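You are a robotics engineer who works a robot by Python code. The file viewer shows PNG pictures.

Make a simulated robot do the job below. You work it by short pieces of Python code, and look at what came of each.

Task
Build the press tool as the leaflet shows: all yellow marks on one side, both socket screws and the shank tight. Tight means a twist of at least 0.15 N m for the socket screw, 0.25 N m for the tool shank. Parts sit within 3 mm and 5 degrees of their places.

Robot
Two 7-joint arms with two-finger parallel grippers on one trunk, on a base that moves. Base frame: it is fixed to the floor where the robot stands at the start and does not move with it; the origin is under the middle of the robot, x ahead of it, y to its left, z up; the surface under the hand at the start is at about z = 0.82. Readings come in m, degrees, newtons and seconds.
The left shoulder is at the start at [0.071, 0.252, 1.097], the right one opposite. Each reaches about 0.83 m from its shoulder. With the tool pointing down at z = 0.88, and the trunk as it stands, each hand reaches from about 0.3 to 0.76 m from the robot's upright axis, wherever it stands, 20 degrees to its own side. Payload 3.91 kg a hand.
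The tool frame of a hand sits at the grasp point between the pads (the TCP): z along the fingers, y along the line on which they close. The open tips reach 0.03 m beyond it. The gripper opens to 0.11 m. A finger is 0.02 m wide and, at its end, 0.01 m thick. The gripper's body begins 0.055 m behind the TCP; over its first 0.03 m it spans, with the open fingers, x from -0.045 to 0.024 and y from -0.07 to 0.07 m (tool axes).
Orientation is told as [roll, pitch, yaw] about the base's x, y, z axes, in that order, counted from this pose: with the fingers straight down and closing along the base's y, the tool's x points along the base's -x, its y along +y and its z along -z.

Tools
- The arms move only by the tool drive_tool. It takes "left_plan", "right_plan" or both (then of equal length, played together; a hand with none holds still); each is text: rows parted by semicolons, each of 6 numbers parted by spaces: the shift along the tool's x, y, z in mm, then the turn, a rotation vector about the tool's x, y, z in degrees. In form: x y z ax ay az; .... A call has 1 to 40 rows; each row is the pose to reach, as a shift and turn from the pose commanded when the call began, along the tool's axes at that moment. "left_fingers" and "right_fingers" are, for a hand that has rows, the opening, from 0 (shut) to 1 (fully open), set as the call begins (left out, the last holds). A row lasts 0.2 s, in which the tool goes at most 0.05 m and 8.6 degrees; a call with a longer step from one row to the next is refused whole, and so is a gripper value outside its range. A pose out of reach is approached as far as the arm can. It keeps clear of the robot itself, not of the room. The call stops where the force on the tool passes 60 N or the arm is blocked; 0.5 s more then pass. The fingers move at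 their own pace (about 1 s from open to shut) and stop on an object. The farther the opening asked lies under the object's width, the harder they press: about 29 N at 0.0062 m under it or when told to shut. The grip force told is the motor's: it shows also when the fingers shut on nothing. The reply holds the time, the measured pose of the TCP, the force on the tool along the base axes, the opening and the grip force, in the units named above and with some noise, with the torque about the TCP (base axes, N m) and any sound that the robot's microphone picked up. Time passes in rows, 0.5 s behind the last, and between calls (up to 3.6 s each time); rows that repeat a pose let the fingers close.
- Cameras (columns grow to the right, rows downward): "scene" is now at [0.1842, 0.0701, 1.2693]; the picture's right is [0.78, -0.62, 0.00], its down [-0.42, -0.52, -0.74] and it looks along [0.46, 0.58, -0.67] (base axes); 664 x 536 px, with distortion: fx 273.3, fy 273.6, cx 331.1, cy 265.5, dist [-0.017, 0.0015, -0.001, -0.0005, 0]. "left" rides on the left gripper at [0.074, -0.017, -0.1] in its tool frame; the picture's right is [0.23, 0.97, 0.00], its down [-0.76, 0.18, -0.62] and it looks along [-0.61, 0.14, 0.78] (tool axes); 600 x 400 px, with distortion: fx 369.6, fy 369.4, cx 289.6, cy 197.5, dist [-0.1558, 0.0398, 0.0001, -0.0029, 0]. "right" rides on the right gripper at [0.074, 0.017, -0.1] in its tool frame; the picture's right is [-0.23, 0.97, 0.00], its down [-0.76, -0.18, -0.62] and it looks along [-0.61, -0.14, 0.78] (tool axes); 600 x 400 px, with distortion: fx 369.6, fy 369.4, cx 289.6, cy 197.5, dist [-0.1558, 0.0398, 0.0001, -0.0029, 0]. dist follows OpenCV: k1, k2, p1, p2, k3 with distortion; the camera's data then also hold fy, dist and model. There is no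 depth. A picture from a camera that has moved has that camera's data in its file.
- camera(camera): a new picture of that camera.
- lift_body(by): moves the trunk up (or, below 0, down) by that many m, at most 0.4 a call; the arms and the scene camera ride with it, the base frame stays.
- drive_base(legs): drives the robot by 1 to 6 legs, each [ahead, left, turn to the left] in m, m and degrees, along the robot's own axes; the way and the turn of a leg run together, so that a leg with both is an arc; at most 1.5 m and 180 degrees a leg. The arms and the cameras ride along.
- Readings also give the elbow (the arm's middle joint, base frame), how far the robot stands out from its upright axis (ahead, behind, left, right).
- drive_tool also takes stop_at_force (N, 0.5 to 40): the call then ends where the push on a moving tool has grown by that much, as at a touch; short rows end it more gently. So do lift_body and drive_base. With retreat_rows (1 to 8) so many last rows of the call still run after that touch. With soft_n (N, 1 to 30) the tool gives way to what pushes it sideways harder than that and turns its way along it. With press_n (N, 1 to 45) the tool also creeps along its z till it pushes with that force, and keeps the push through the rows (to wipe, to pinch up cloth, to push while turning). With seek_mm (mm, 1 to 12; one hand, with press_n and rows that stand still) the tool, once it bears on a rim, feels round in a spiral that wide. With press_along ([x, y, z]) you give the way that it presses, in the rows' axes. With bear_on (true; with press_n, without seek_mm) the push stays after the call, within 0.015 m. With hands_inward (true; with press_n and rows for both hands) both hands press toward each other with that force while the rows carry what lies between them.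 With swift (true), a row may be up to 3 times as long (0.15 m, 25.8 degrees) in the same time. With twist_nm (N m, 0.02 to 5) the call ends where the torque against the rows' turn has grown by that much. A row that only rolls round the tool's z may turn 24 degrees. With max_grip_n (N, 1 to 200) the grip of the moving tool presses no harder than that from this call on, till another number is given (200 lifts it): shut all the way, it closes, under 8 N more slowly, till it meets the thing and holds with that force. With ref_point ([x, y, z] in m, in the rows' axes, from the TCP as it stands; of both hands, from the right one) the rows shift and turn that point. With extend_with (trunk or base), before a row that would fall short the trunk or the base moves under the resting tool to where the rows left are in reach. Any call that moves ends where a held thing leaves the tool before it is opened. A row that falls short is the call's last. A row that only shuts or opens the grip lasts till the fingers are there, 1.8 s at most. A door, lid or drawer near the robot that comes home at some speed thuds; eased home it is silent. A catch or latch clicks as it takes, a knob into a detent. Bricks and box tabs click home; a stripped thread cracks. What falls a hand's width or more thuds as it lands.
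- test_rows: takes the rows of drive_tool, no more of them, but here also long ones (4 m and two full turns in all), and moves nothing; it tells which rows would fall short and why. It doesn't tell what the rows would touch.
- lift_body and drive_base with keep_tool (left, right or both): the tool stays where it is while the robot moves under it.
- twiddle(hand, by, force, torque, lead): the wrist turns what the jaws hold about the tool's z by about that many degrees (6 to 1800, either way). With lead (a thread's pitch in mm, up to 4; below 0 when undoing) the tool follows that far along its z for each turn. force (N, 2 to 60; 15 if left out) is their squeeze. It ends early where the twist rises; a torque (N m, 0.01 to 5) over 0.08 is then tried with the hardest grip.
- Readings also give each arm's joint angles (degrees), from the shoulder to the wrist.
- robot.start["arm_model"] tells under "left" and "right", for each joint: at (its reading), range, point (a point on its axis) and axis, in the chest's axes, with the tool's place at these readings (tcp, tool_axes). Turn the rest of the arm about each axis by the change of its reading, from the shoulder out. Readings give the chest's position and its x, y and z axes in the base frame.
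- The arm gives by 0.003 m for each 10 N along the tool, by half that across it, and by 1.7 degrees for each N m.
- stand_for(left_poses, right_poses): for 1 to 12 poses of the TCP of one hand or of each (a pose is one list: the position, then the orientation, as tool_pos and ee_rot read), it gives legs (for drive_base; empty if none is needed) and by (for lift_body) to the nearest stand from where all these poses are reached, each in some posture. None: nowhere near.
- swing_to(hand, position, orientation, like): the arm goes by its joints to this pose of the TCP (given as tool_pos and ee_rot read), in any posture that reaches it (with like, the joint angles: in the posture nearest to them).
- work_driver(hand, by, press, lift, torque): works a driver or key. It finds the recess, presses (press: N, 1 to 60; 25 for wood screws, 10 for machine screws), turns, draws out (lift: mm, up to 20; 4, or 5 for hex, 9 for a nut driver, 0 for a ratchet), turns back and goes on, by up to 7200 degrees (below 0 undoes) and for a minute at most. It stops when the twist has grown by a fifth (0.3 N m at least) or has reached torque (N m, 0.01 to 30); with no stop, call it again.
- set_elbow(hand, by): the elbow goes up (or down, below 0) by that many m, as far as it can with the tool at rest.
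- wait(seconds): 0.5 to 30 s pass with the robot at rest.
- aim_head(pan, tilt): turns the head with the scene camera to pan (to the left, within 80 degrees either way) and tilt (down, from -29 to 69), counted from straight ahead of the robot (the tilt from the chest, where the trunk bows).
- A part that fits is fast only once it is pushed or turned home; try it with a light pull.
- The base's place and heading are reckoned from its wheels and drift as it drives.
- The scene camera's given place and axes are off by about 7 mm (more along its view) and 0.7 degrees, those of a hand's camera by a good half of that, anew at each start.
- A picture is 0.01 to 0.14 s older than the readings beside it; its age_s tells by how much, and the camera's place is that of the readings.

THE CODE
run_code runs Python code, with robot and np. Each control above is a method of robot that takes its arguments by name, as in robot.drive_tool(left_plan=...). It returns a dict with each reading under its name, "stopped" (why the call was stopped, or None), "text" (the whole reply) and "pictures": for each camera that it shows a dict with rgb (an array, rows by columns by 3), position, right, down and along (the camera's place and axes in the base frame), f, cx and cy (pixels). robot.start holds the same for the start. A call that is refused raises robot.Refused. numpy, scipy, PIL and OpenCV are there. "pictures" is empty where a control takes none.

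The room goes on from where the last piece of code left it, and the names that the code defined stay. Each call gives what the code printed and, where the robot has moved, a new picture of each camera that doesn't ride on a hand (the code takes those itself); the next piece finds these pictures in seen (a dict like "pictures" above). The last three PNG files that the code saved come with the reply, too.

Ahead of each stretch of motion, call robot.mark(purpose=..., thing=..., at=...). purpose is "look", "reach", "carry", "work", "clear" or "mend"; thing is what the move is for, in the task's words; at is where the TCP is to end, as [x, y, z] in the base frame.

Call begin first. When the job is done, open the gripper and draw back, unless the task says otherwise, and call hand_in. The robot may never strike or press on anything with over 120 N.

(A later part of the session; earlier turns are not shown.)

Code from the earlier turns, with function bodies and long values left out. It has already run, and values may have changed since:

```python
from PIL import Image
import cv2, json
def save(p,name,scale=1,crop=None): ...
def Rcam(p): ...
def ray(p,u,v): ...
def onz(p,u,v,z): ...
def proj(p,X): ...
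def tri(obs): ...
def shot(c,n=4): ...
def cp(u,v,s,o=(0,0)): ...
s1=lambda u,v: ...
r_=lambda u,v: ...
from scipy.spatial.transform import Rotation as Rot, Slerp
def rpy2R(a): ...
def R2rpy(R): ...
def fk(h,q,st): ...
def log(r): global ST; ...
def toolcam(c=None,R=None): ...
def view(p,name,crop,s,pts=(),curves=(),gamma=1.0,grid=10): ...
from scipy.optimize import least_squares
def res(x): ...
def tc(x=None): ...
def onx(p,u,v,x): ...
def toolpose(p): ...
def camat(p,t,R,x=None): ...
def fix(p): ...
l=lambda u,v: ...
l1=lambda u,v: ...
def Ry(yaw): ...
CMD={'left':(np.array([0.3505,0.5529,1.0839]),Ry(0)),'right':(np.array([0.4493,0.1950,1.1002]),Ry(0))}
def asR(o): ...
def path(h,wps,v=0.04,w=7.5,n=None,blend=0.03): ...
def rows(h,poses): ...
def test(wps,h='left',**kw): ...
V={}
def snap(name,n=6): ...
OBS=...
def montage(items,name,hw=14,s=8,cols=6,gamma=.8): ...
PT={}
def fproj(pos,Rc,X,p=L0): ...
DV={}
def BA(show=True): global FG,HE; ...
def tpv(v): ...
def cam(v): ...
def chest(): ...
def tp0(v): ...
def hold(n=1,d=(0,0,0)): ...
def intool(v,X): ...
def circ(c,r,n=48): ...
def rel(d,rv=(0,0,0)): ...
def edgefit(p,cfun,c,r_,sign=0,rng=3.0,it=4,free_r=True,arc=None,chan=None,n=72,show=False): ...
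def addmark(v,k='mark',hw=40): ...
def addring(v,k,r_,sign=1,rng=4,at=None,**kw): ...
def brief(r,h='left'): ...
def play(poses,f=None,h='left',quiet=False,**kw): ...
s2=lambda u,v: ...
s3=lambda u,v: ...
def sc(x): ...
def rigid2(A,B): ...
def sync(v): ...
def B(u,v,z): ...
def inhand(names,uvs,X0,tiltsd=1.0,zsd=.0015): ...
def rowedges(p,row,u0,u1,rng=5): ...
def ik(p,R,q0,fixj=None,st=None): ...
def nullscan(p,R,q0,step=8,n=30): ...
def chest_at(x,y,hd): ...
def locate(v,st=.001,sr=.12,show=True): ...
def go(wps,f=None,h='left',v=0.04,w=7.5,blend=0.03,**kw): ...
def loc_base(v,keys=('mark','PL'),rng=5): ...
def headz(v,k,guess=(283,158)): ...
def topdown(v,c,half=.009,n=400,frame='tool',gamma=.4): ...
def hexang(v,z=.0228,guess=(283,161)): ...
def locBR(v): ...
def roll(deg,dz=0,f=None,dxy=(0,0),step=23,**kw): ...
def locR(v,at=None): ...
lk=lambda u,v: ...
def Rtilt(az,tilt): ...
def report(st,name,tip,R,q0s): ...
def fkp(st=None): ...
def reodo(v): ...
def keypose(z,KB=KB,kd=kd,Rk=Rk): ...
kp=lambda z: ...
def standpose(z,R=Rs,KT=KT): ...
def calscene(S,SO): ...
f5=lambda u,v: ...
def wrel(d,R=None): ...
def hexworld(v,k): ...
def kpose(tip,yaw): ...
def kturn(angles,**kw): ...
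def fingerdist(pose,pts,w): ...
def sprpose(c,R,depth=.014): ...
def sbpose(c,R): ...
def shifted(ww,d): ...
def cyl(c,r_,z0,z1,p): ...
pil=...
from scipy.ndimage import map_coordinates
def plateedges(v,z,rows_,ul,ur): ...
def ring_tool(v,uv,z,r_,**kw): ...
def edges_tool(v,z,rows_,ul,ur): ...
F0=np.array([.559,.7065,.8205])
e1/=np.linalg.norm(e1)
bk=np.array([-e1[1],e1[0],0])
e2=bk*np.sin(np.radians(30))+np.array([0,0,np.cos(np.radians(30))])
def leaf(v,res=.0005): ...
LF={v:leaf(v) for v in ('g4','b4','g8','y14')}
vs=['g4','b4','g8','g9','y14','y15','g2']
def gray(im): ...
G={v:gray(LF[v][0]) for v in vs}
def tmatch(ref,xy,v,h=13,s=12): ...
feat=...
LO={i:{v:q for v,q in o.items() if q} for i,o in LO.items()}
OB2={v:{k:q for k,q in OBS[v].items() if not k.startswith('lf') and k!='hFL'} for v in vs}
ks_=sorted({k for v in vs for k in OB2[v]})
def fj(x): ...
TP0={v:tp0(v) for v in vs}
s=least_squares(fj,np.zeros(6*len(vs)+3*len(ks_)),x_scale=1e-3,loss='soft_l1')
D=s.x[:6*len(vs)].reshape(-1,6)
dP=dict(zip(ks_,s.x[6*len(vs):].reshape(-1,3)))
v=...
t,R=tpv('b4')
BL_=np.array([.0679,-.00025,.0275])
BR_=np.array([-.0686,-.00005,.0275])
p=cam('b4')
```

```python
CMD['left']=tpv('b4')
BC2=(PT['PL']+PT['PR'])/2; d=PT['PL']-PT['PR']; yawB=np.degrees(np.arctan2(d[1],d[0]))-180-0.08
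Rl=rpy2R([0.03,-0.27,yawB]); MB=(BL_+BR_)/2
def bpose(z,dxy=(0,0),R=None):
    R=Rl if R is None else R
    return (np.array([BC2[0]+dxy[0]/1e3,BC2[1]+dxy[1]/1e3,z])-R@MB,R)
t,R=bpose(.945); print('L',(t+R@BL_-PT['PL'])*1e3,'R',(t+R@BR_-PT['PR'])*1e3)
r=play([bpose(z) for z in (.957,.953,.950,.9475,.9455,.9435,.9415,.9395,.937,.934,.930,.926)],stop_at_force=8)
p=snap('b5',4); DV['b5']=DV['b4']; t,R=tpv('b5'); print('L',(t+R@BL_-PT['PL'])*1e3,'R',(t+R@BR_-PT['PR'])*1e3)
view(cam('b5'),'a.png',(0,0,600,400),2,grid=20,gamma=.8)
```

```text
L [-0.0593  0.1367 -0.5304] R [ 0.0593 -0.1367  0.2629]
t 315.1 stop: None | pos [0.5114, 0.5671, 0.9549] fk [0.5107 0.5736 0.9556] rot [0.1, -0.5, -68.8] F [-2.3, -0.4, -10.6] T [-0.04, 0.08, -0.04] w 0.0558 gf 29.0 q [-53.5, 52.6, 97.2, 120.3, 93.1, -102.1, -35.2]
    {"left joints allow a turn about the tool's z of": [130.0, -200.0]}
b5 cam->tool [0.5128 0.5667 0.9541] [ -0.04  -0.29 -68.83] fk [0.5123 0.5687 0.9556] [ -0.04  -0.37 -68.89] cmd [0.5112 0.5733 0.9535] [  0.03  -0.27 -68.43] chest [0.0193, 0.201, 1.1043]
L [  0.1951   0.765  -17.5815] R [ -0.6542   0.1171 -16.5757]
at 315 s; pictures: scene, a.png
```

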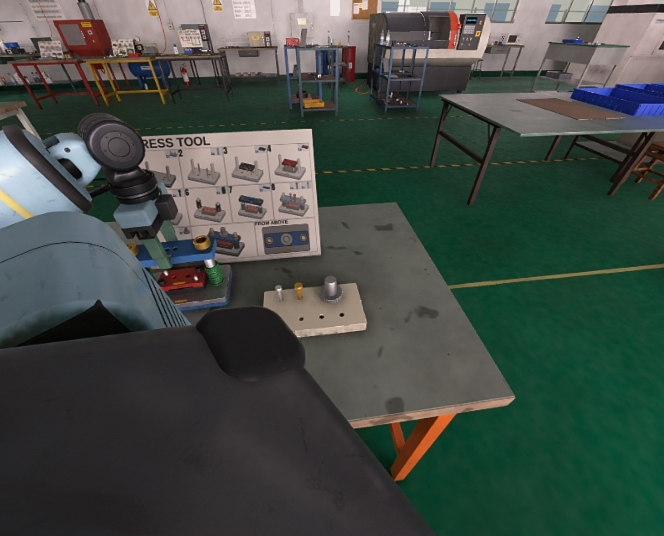

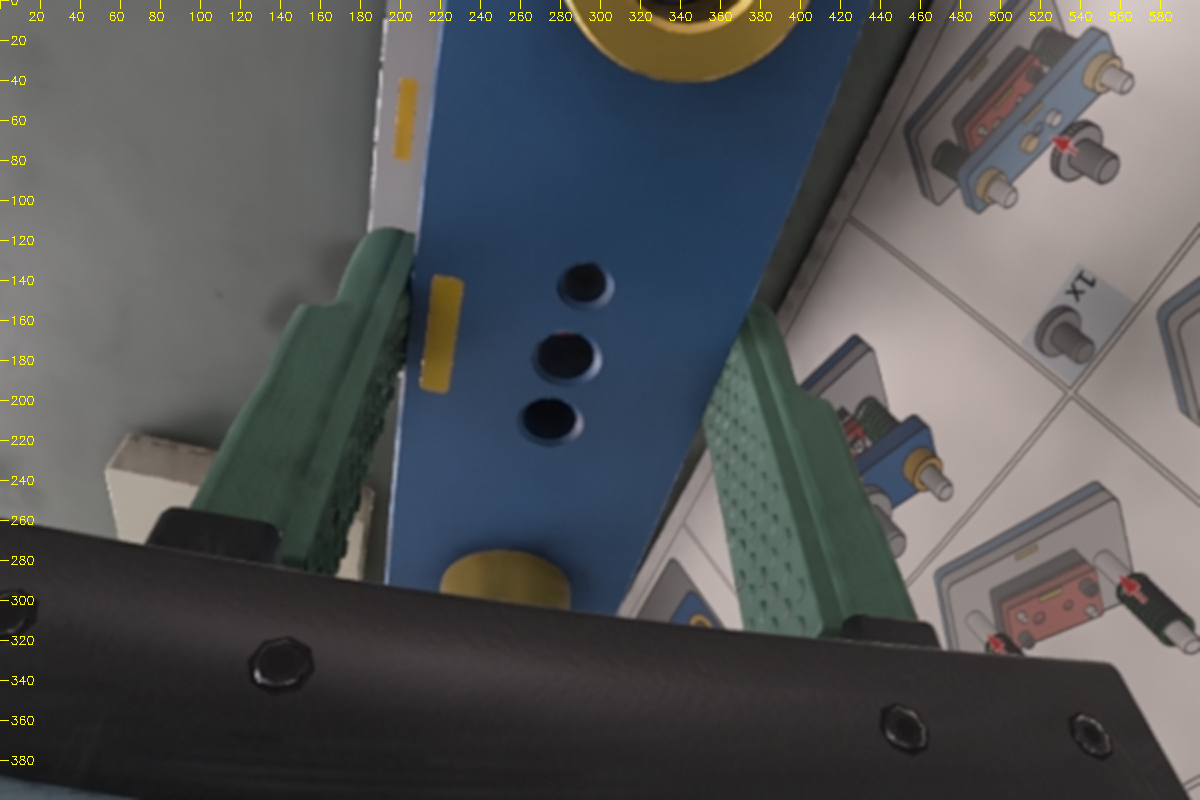

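```python
r=play([bpose(z,(-.4,-.05)) for z in (.921,.916,.911,.906,.901,.897,.894,.892,.8905,.889,.8875,.886,.8845)],stop_at_force=12)
p=snap('b6',4); DV['b6']=DV['b4']; t,R=tpv('b6'); print('L',(t+R@BL_-PT['PL'])*1e3,'R',(t+R@BR_-PT['PR'])*1e3,t+R@MB)
view(cam('b6'),'a.png',(0,0,600,400),2,grid=20,gamma=.8)
sc=shot('scene',6); view(sc,'b.png',(110,200,250,320),8,grid=20,gamma=.8)
```

```text
t 317.9 stop: stopped in row 11 (left hand): the force on the tool changed by as much as was asked; the commanded pose now lies on the row's line, as far along as the tool got | pos [0.5114, 0.5678, 0.9209] fk [0.5108 0.5736 0.9216] rot [0.0, -0.3, -68.7] F [-2.0, -1.6, -11.1] T [0.08, 0.03, -0.03] w 0.0558 gf 28.9 q [-49.3, 51.6, 89.3, 121.0, 88.4, -99.6, -35.6]
    {"left joints allow a turn about the tool's z of": [130.0, -210.0]}
b6 cam->tool [0.5125 0.5684 0.9194] [ -0.13  -0.13 -68.71] fk [0.5124 0.5687 0.9216] [ -0.04  -0.19 -68.79] cmd [0.5108 0.5736 0.9216] [  0.03  -0.27 -68.43] chest [0.0194, 0.2008, 1.1045]
L [  0.1824   0.8289 -51.3303] R [ -0.4361   0.2617 -50.7502] [0.5111 0.5733 0.8941]
at 318 s; pictures: scene, a.png, b.png
```

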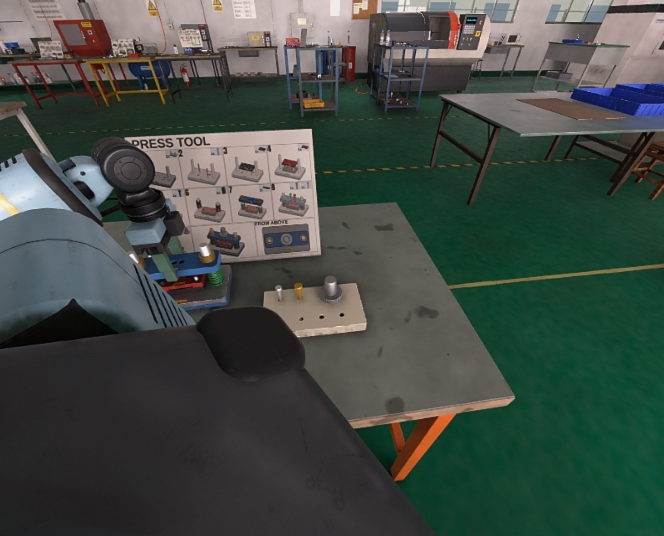

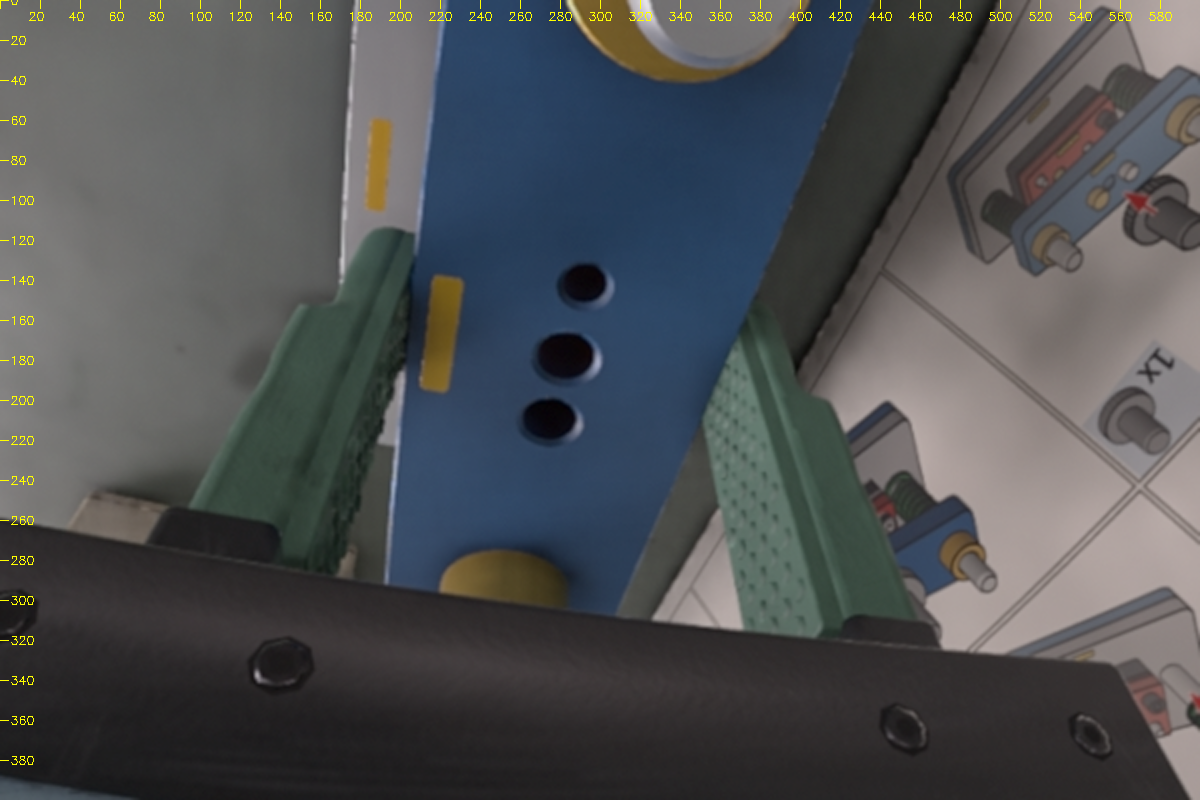

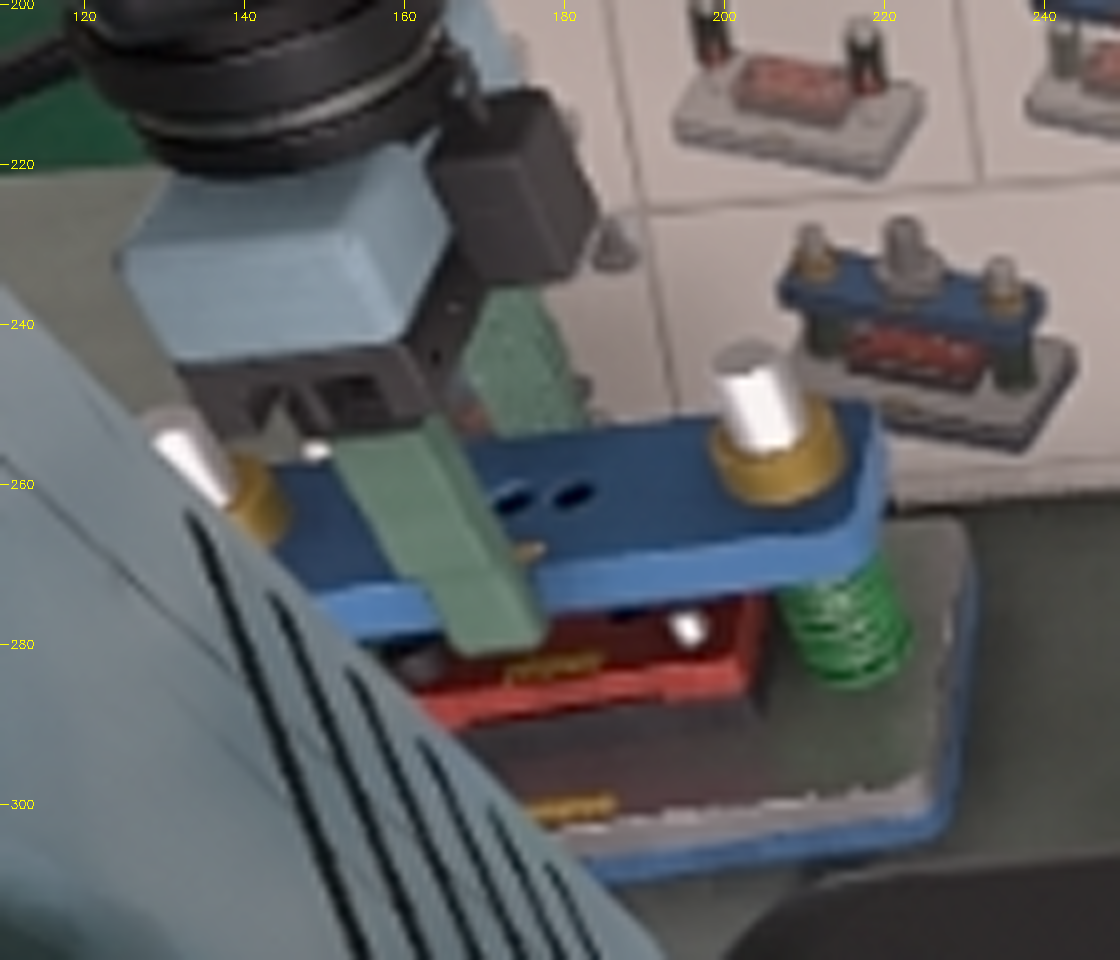

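```python
r=play([wrel([-.2,-.2,-2]),wrel([-.3,-.25,-4])])
```

```text
t 318.5 stop: None | pos [0.5112, 0.5677, 0.9208] fk [0.5108 0.5733 0.9221] rot [0.2, -0.1, -68.9] F [1.0, 0.9, 0.4] T [0.14, 0.15, -0.01] w 0.0558 gf 29.1 q [-49.3, 51.6, 89.3, 121.2, 88.2, -99.5, -35.5]
    {"left joints allow a turn about the tool's z of": [130.0, -210.0]}
at 319 s; pictures: scene
```

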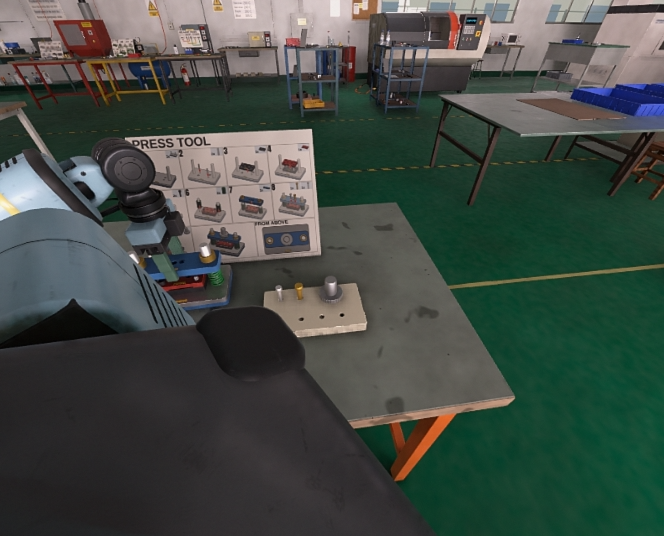

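```python
DV['y19']=DV['y7']; DV['y18']=DV['y7']; DV['y6']=DV['y7']
ims=[]
for v in ('y7','y5','g5'):
    p=cam(v); c=proj(p,(PT['silver']+PT['gold'])/2-[0,0,.015])[0].round().astype(int); x0=max(0,c[0]-50); y0=max(0,c[1]-75)
    cur=[proj(p,circ(PT[k]-[0,0,dz],r_,30)) for k,r_ in (('silver',.0062),('gold',.0077)) for dz in (0,.006)]
    ims.append(view(p,None,(x0,y0,x0+100,y0+150),5.5,curves=cur,grid=20,gamma=1))
Image.fromarray(np.hstack(ims)).save('a.png')
```

```text
at 319 s; pictures: a.png
```

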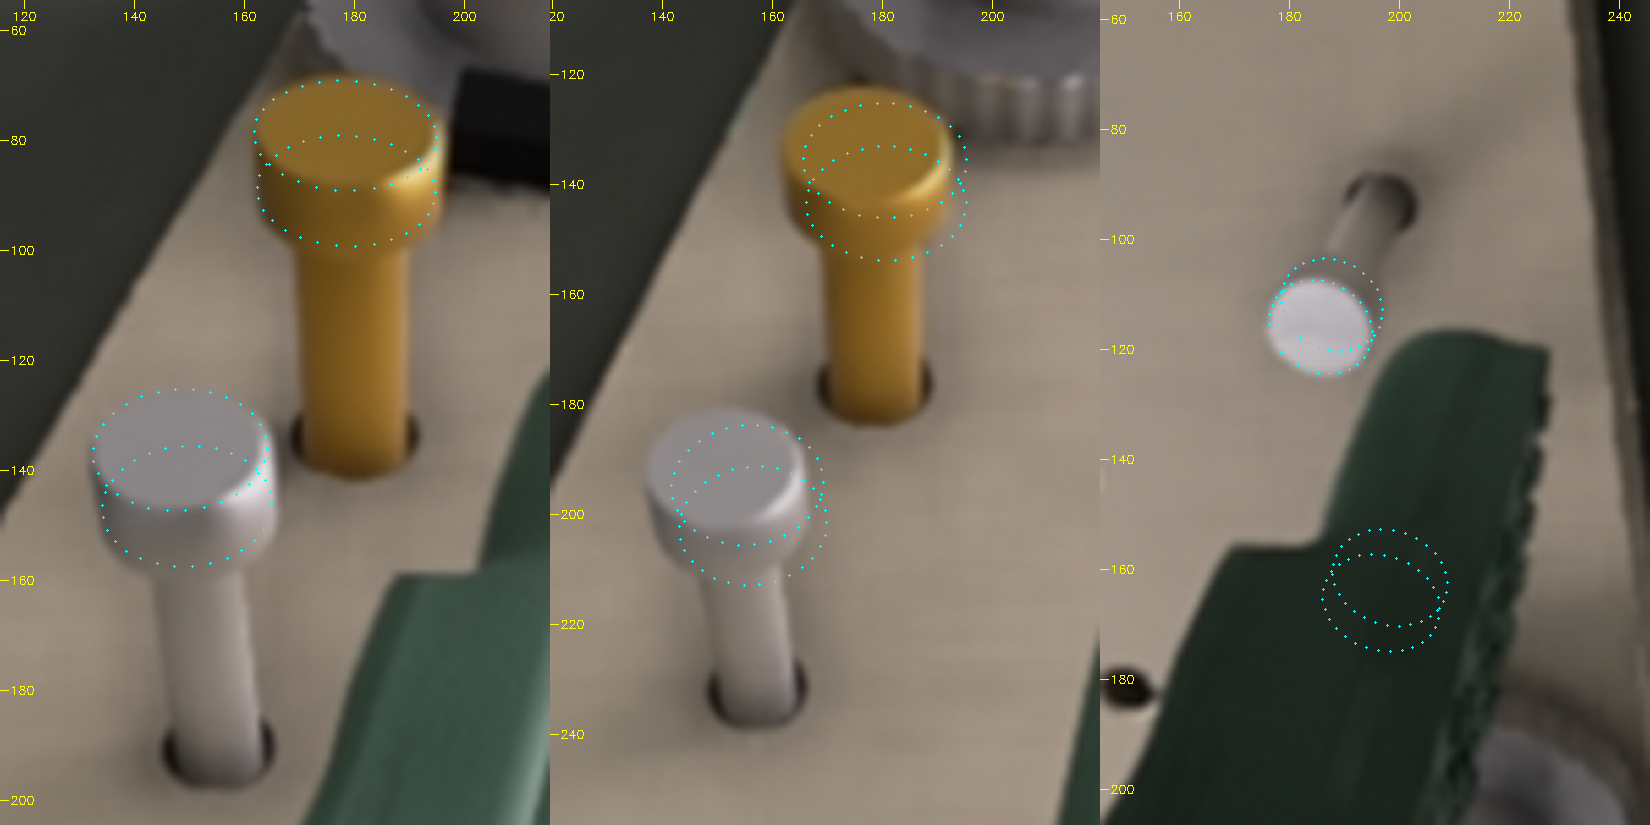

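```python
p0,R0=CMD['left']; S_=PT['silver']; Rq=Ry(-68.4)
robot.mark(purpose='reach',thing='small silver punch',at=[S_[0],S_[1],.9035])
ps=hold(1)+path('left',[([p0[0],p0[1],1.0],Rq),([.507,.45,1.0],Rq),([S_[0],S_[1],.95],Rq),([S_[0],S_[1],.922],Rq)],blend=.03)
tt=robot.test_rows(left_plan=rows('left',ps))['text']; print(len(ps),tt)
dd=[int(fingerdist(q,pil,.068)*1e3) for q in ps]; print(dd)
if 'every' in tt and min(dd)>12:
    r=play(ps,f=.60)
    p=snap('p0',6); v='p0'; DV[v]=DV['g8']*.5; p=cam(v)
    ks=['silver','gold','shank','d1h','d2h']
    view(p,'a.png',(0,0,600,400),2.5,pts=[proj(p,PT[k])[0] for k in ks],grid=20,gamma=.9)
    sc=shot('scene',6); view(sc,'b.png',(110,200,250,320),8,grid=20,gamma=.8)
```

```text
12 every row is in reach
[31, 39, 55, 55, 32, 25, 27, 49, 79, 99, 82, 75]
t 322.6 stop: None | pos [0.511, 0.3465, 0.9195] fk [0.5119 0.3527 0.9197] rot [0.0, 0.0, -68.7] F [0.4, 0.0, -0.1] T [0.0, -0.01, -0.01] w 0.0658 gf 0.0 q [-54.4, 83.6, 89.5, 131.8, 92.6, -93.7, 7.5]
    {"left joints allow a turn about the tool's z of": [180.0, -160.0]}
p0 cam->tool [0.5113 0.3469 0.9195] [ -0.05   0.05 -68.72] fk [0.5111 0.3478 0.9197] [  0.01  -0.07 -68.66] cmd [0.5108 0.352  0.922 ] [  0.    0.  -68.4] chest [0.019, 0.2004, 1.0992]
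at 323 s; pictures: scene, a.png, b.png
```

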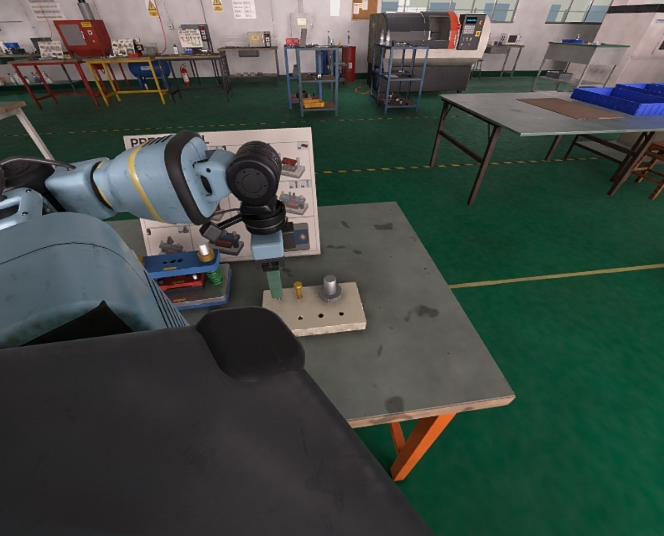

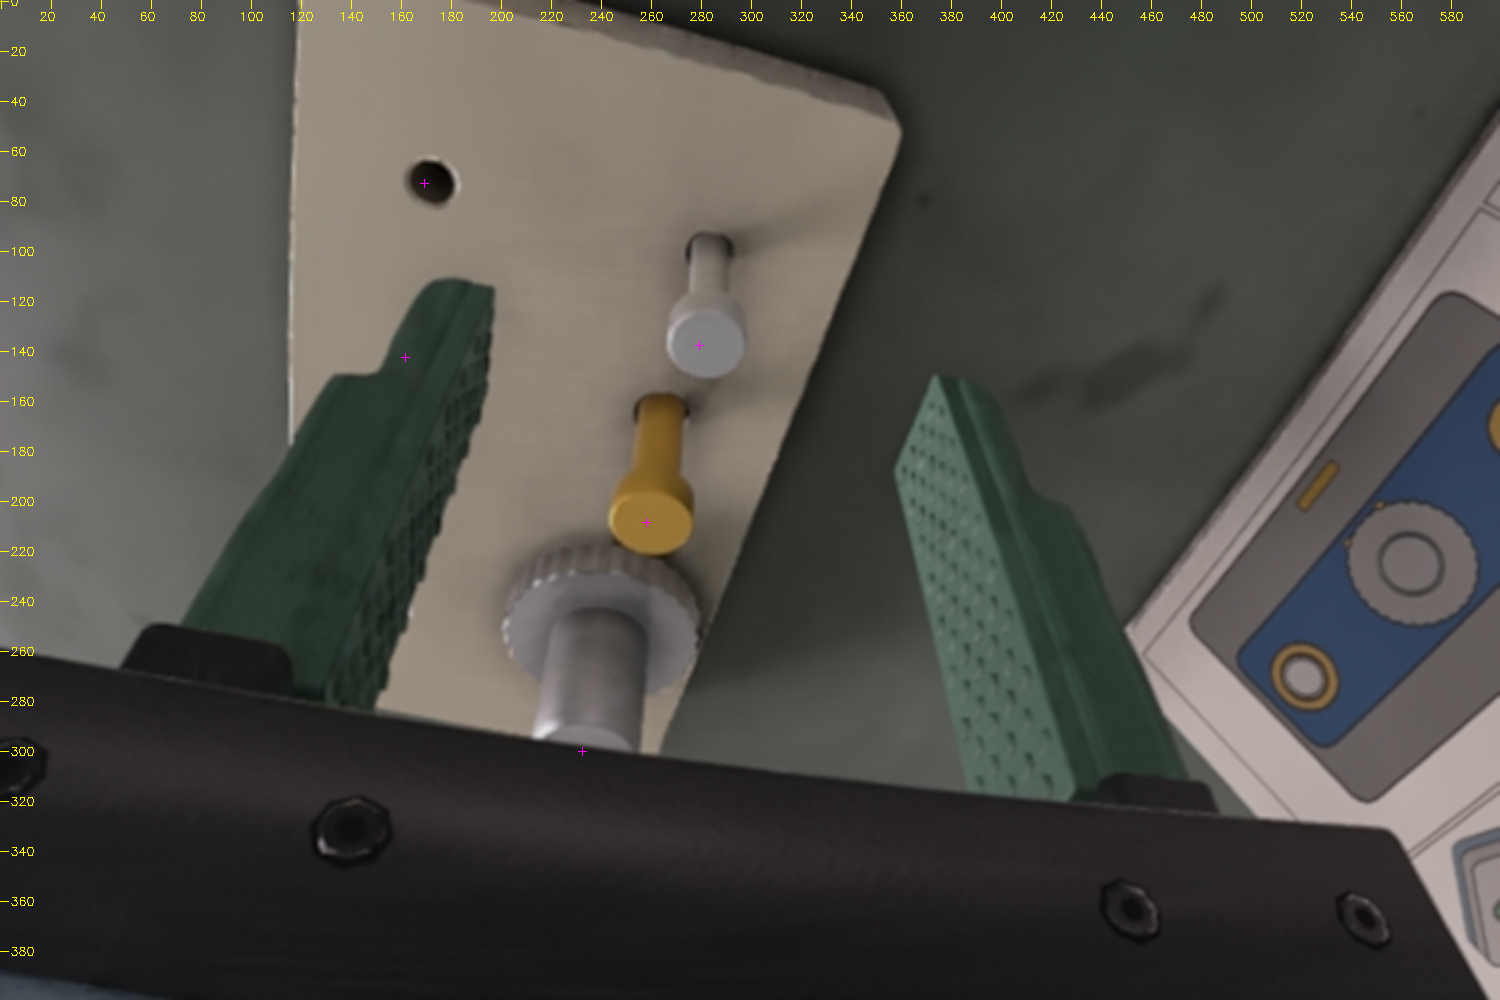

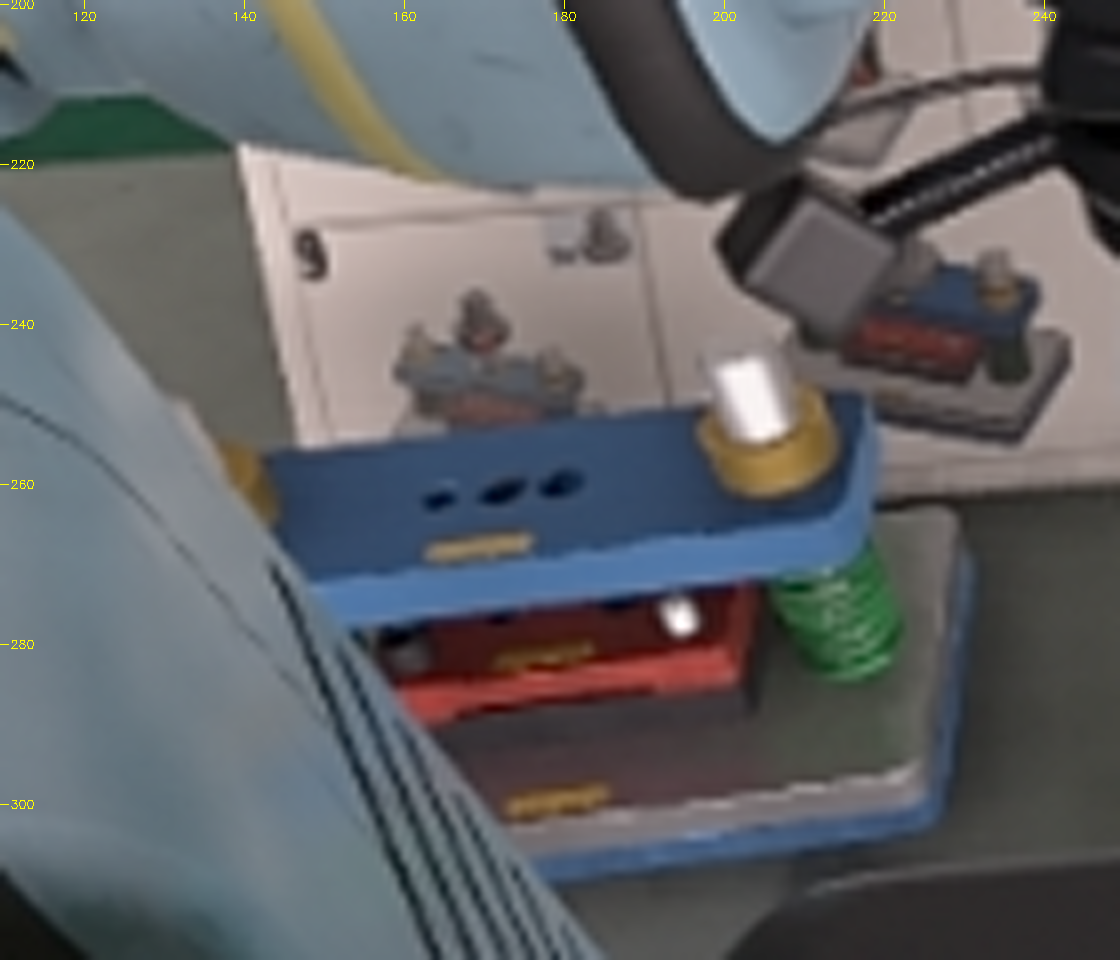

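```python
v='p0'; DV.pop(v)
addring(v,'d1h',.0042,sign=0,at=cp(433,182,2.5),rng=2); addring(v,'silver',.0062,sign=-1,at=cp(707,344,2.5),rng=2); addring(v,'gold',.0077,sign=0,at=cp(651,522,2.5),rng=2,arc=(-15,195))
locate(v,.0015,.2); p=cam(v); t,R=tpv(v); print(t,R2rpy(R))
for k,uv,r_ in (('silver',cp(710,251,2.5),.0045),('gold',cp(662,413,2.5),.006)):
    c,rr,e=edgefit(V[v],p,onz(p,*uv,.8432),r_,rng=2,sign=1,arc=(160,380)); print(k,'hole',c,rr,e,'head',onz(p,*OBS[v][k],PT[k][2]),PT[k])
for k in ('silver','gold'):
    ob=[(cam(w),*OBS[w][k]) for w in OBS if k in OBS[w] and w in DV]; print(k,tri(ob),[w for w in OBS if k in OBS[w] and w in DV])
cur=[proj(p,circ([*PT[k][:2],z],r_,30)) for k,z,r_ in (('silver',.88,.0062),('silver',.873,.0065),('silver',.8432,.0045),('gold',.88,.0077),('gold',.873,.008),('gold',.8432,.006))]+cyl(PT['silver'],.0035,.843,.87,p)+cyl(PT['gold'],.005,.843,.87,p)+[proj(p,circ([*PT['shank'][:2],z],r_,60)) for z,r_ in ((.8432,.024),(.8552,.024),(.8552,.011))]
view(p,'a.png',(190,80,320,300),5.5,curves=cur,grid=20)
```

```text
p0 d1h [172.4   72.45] r 4.3 e 0.1
p0 silver [281.62 137.18] r 6.39 e 0.19
p0 gold [260.37 209.53] r 7.56 e 0.1
locate p0 [-0.06 -0.64 -0.07] [0.05 0.27 0.03] {'d1h': [-0.5, 0.1], 'silver': [0.4, 0.6], 'gold': [0.0, -0.8]}
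[0.5119 0.352  0.9196] [ -0.2292   0.0749 -68.0123]
silver hole [0.5108 0.352  0.8432] 0.0048415256743340055 0.10725070923994875 head [0.5106 0.3521 0.88  ] [0.5108 0.352  0.88  ]
gold hole [0.5236 0.3143 0.8432] 0.00633616340470862 0.18972309886890876 head [0.5243 0.3136 0.8794] [0.5241 0.314  0.8794]
silver (array([0.511 , 0.3521, 0.8802]), [np.float64(0.6), np.float64(0.3), np.float64(0.5), np.float64(0.4), np.float64(0.2), np.float64(0.2), np.float64(2.0), np.float64(0.3), np.float64(0.3), np.float64(0.3), np.float64(0.5)]) ['L0', 'd1a', 'd1b', 's1a', 's1b', 's1c', 'y5', 'y7', 'y8', 'g5', 'p0']
gold (array([0.5243, 0.314 , 0.8794]), [np.float64(0.7), np.float64(0.5), np.float64(0.2), np.float64(0.3), np.float64(0.2), np.float64(0.1), np.float64(2.0), np.float64(0.3), np.float64(0.3), np.float64(0.3)]) ['L0', 'L1', 'd2a', 's1a', 's1b', 's1c', 'y5', 'y7', 'y8', 'p0']
at 323 s; pictures: a.png
```

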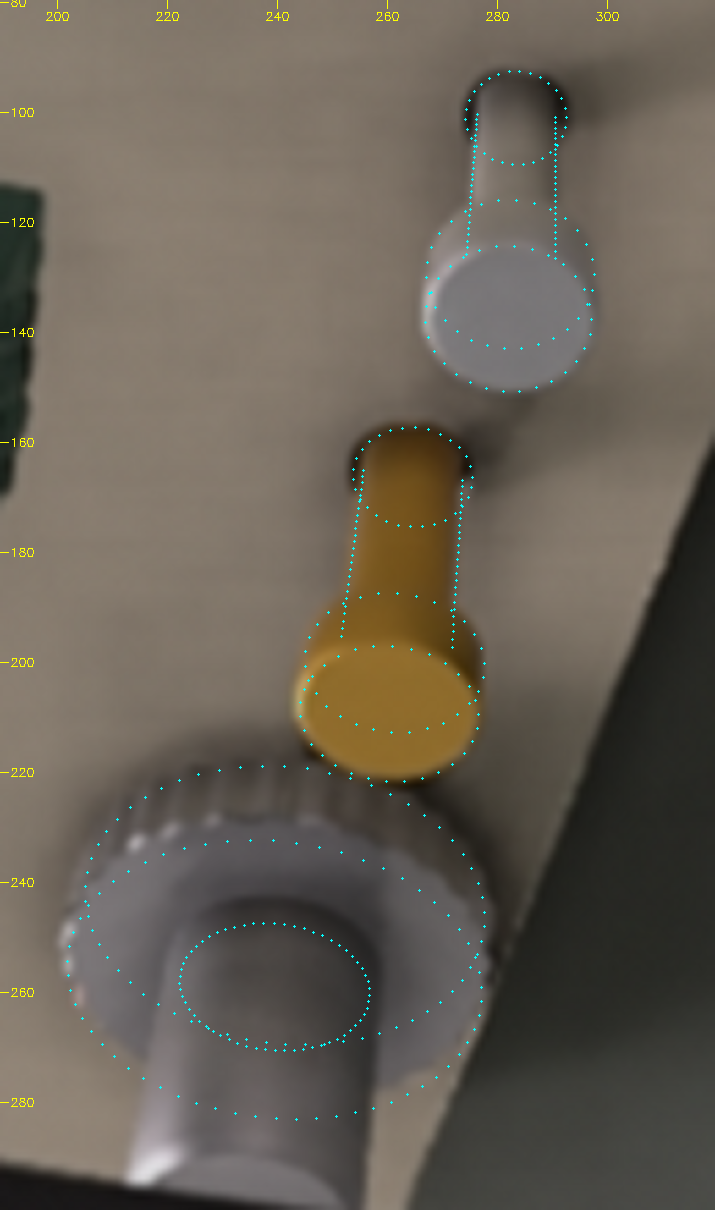

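```python
CMD['left']=tpv('p0'); CMD['left']=(CMD['left'][0],rpy2R([-.1,0,-68.1])); Rq=Ry(-68.1)
r=go([([.5107,.3521,.9033],Rq)],f=.22,v=.008)
r=play(hold(1),f=0)
p=snap('p1',6); v='p1'; DV[v]=DV['p0']; p=cam(v); print(tpv(v)[0],intool(v,PT['silver']))
cur=[proj(p,circ([*PT[k][:2],z],r_,30)) for k,z,r_ in (('silver',.88,.0062),('silver',.873,.0065),('silver',.8432,.0045),('gold',.88,.0077),('d1h',.8432,.0042))]+cyl(PT['silver'],.0035,.843,.87,p)
view(p,'a.png',(140,60,360,240),6,curves=cur,grid=20)
```

```text
t 323.8 stop: None | pos [0.5089, 0.3476, 0.9039] fk [0.5103 0.3538 0.9047] rot [0.0, 0.1, -68.7] F [-0.9, 0.1, 0.5] T [-0.02, 0.01, 0.05] w 0.0239 gf 0.0 q [-47.4, 83.3, 79.4, 132.0, 90.0, -92.1, 7.5]
    {"left joints allow a turn about the tool's z of": [180.0, -160.0]}
t 324.3 stop: None | pos [0.5089, 0.3476, 0.9039] fk [0.5106 0.3536 0.9052] rot [0.0, 0.0, -68.7] F [0.9, 0.9, -0.8] T [0.02, -0.04, -0.01] w 0.0114 gf 28.9 q [-47.4, 83.3, 79.5, 132.0, 90.0, -92.1, 7.5]
    {'left_mean force': [0.0, 0.26, -0.07], 'right_mean force': [0.04, -0.36, -0.25], "left joints allow a turn about the tool's z of": [180.0, -160.0]}
p1 cam->tool [0.5109 0.3459 0.904 ] [  0.07   0.04 -68.69] fk [0.5097 0.3487 0.9052] [ -0.01   0.02 -68.6 ] cmd [0.5107 0.3521 0.9033] [  0.    0.  -68.1] chest [0.0181, 0.201, 1.1015]
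[0.5105 0.353  0.9051] [-0.0011  0.0001  0.0251]
at 324 s; pictures: scene, a.png
```

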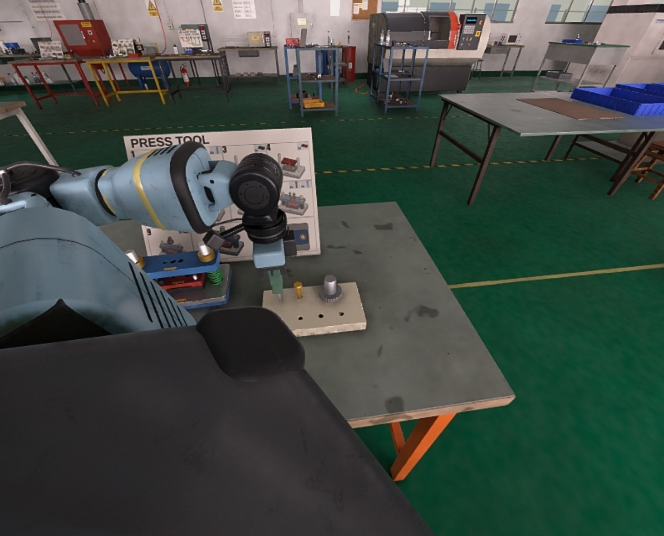

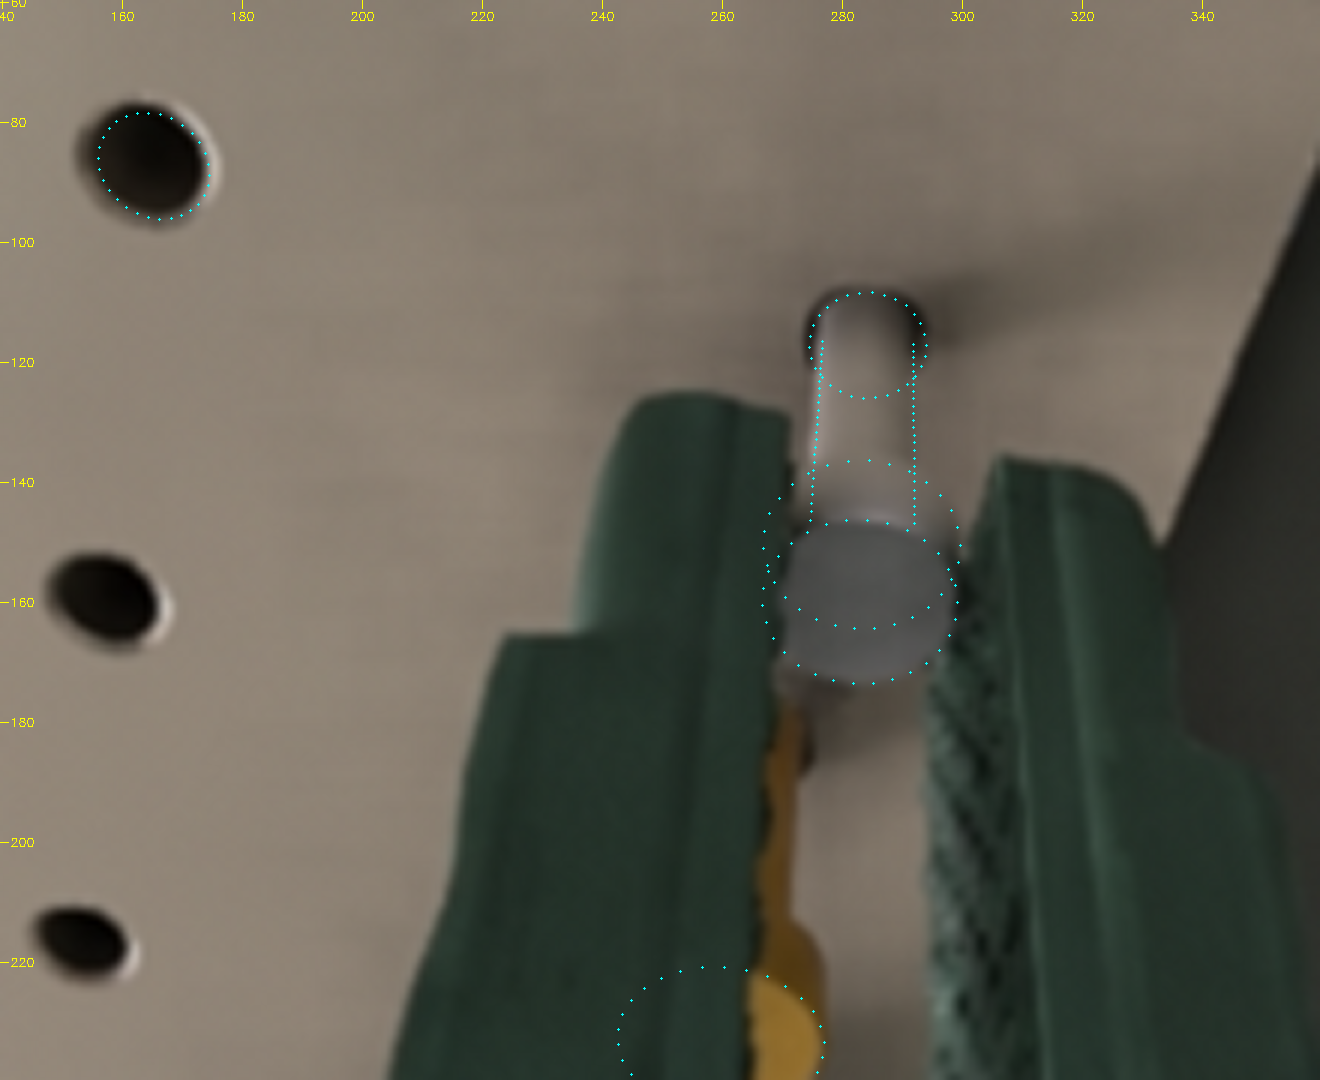

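```python
eu=(PT['PL']-PT['PR']); eu[2]=0; eu/=np.linalg.norm(eu); ZB=.9098
PT['tMid']=np.array([BC2[0],BC2[1],ZB]); PT['tSm']=PT['tMid']+eu*.015; PT['tBig']=PT['tMid']-eu*.015; ev=np.array([eu[1],-eu[0],0]); PT['tmark']=PT['tMid']-ev*.0218
PTIP=intool('p1',[*PT['silver'][:2],.825]); print(PTIP)
p0,R0=CMD['left']; H=PT['tSm']; tg=H+[0,0,.010]-Rq@PTIP
robot.mark(purpose='carry',thing='small silver punch',at=[tg[0],tg[1],.942])
r=go([(p0+[0,0,.075],R0),([.478,.49,1.015],Rq),(tg+[-.004,-.012,.012],Rq),(tg,Rq)],blend=.035)
p=snap('p2',8); v='p2'; DV[v]=DV['b4']; p=cam(v); t,R=tpv(v)
ks=['PL','PR','tSm','tMid','tBig','tmark','mark','dotC','d1h']
view(p,'a.png',(0,0,600,400),2.5,pts=[proj(p,PT[k])[0] for k in ks],grid=20,gamma=.8)
view(p,'b.png',(220,60,340,190),8,pts=[proj(p,PT[k])[0] for k in ks],curves=[proj(p,circ(t+R@PTIP,.0035,20))],grid=20,gamma=.7)
```

```text
[-0.0013  0.0003  0.0801]
t 326.8 stop: None | pos [0.5051, 0.5815, 1.0008] fk [0.5032 0.5887 1.0015] rot [0.0, 0.0, -68.7] F [-1.4, -1.5, -0.2] T [-0.02, 0.02, 0.02] w 0.0113 gf 28.8 q [-52.4, 53.3, 105.9, 117.6, 96.4, -111.1, -36.6]
    {"left joints allow a turn about the tool's z of": [130.0, -210.0]}
p2 cam->tool [0.5067 0.5823 1.0002] [  0.07  -0.01 -68.64] fk [0.5049 0.5839 1.0015] [  0.03   0.02 -68.76] cmd [0.505  0.5878 0.9999] [  0.    0.  -68.1] chest [0.018, 0.2009, 1.1015]
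at 327 s; pictures: scene, a.png, b.png
```

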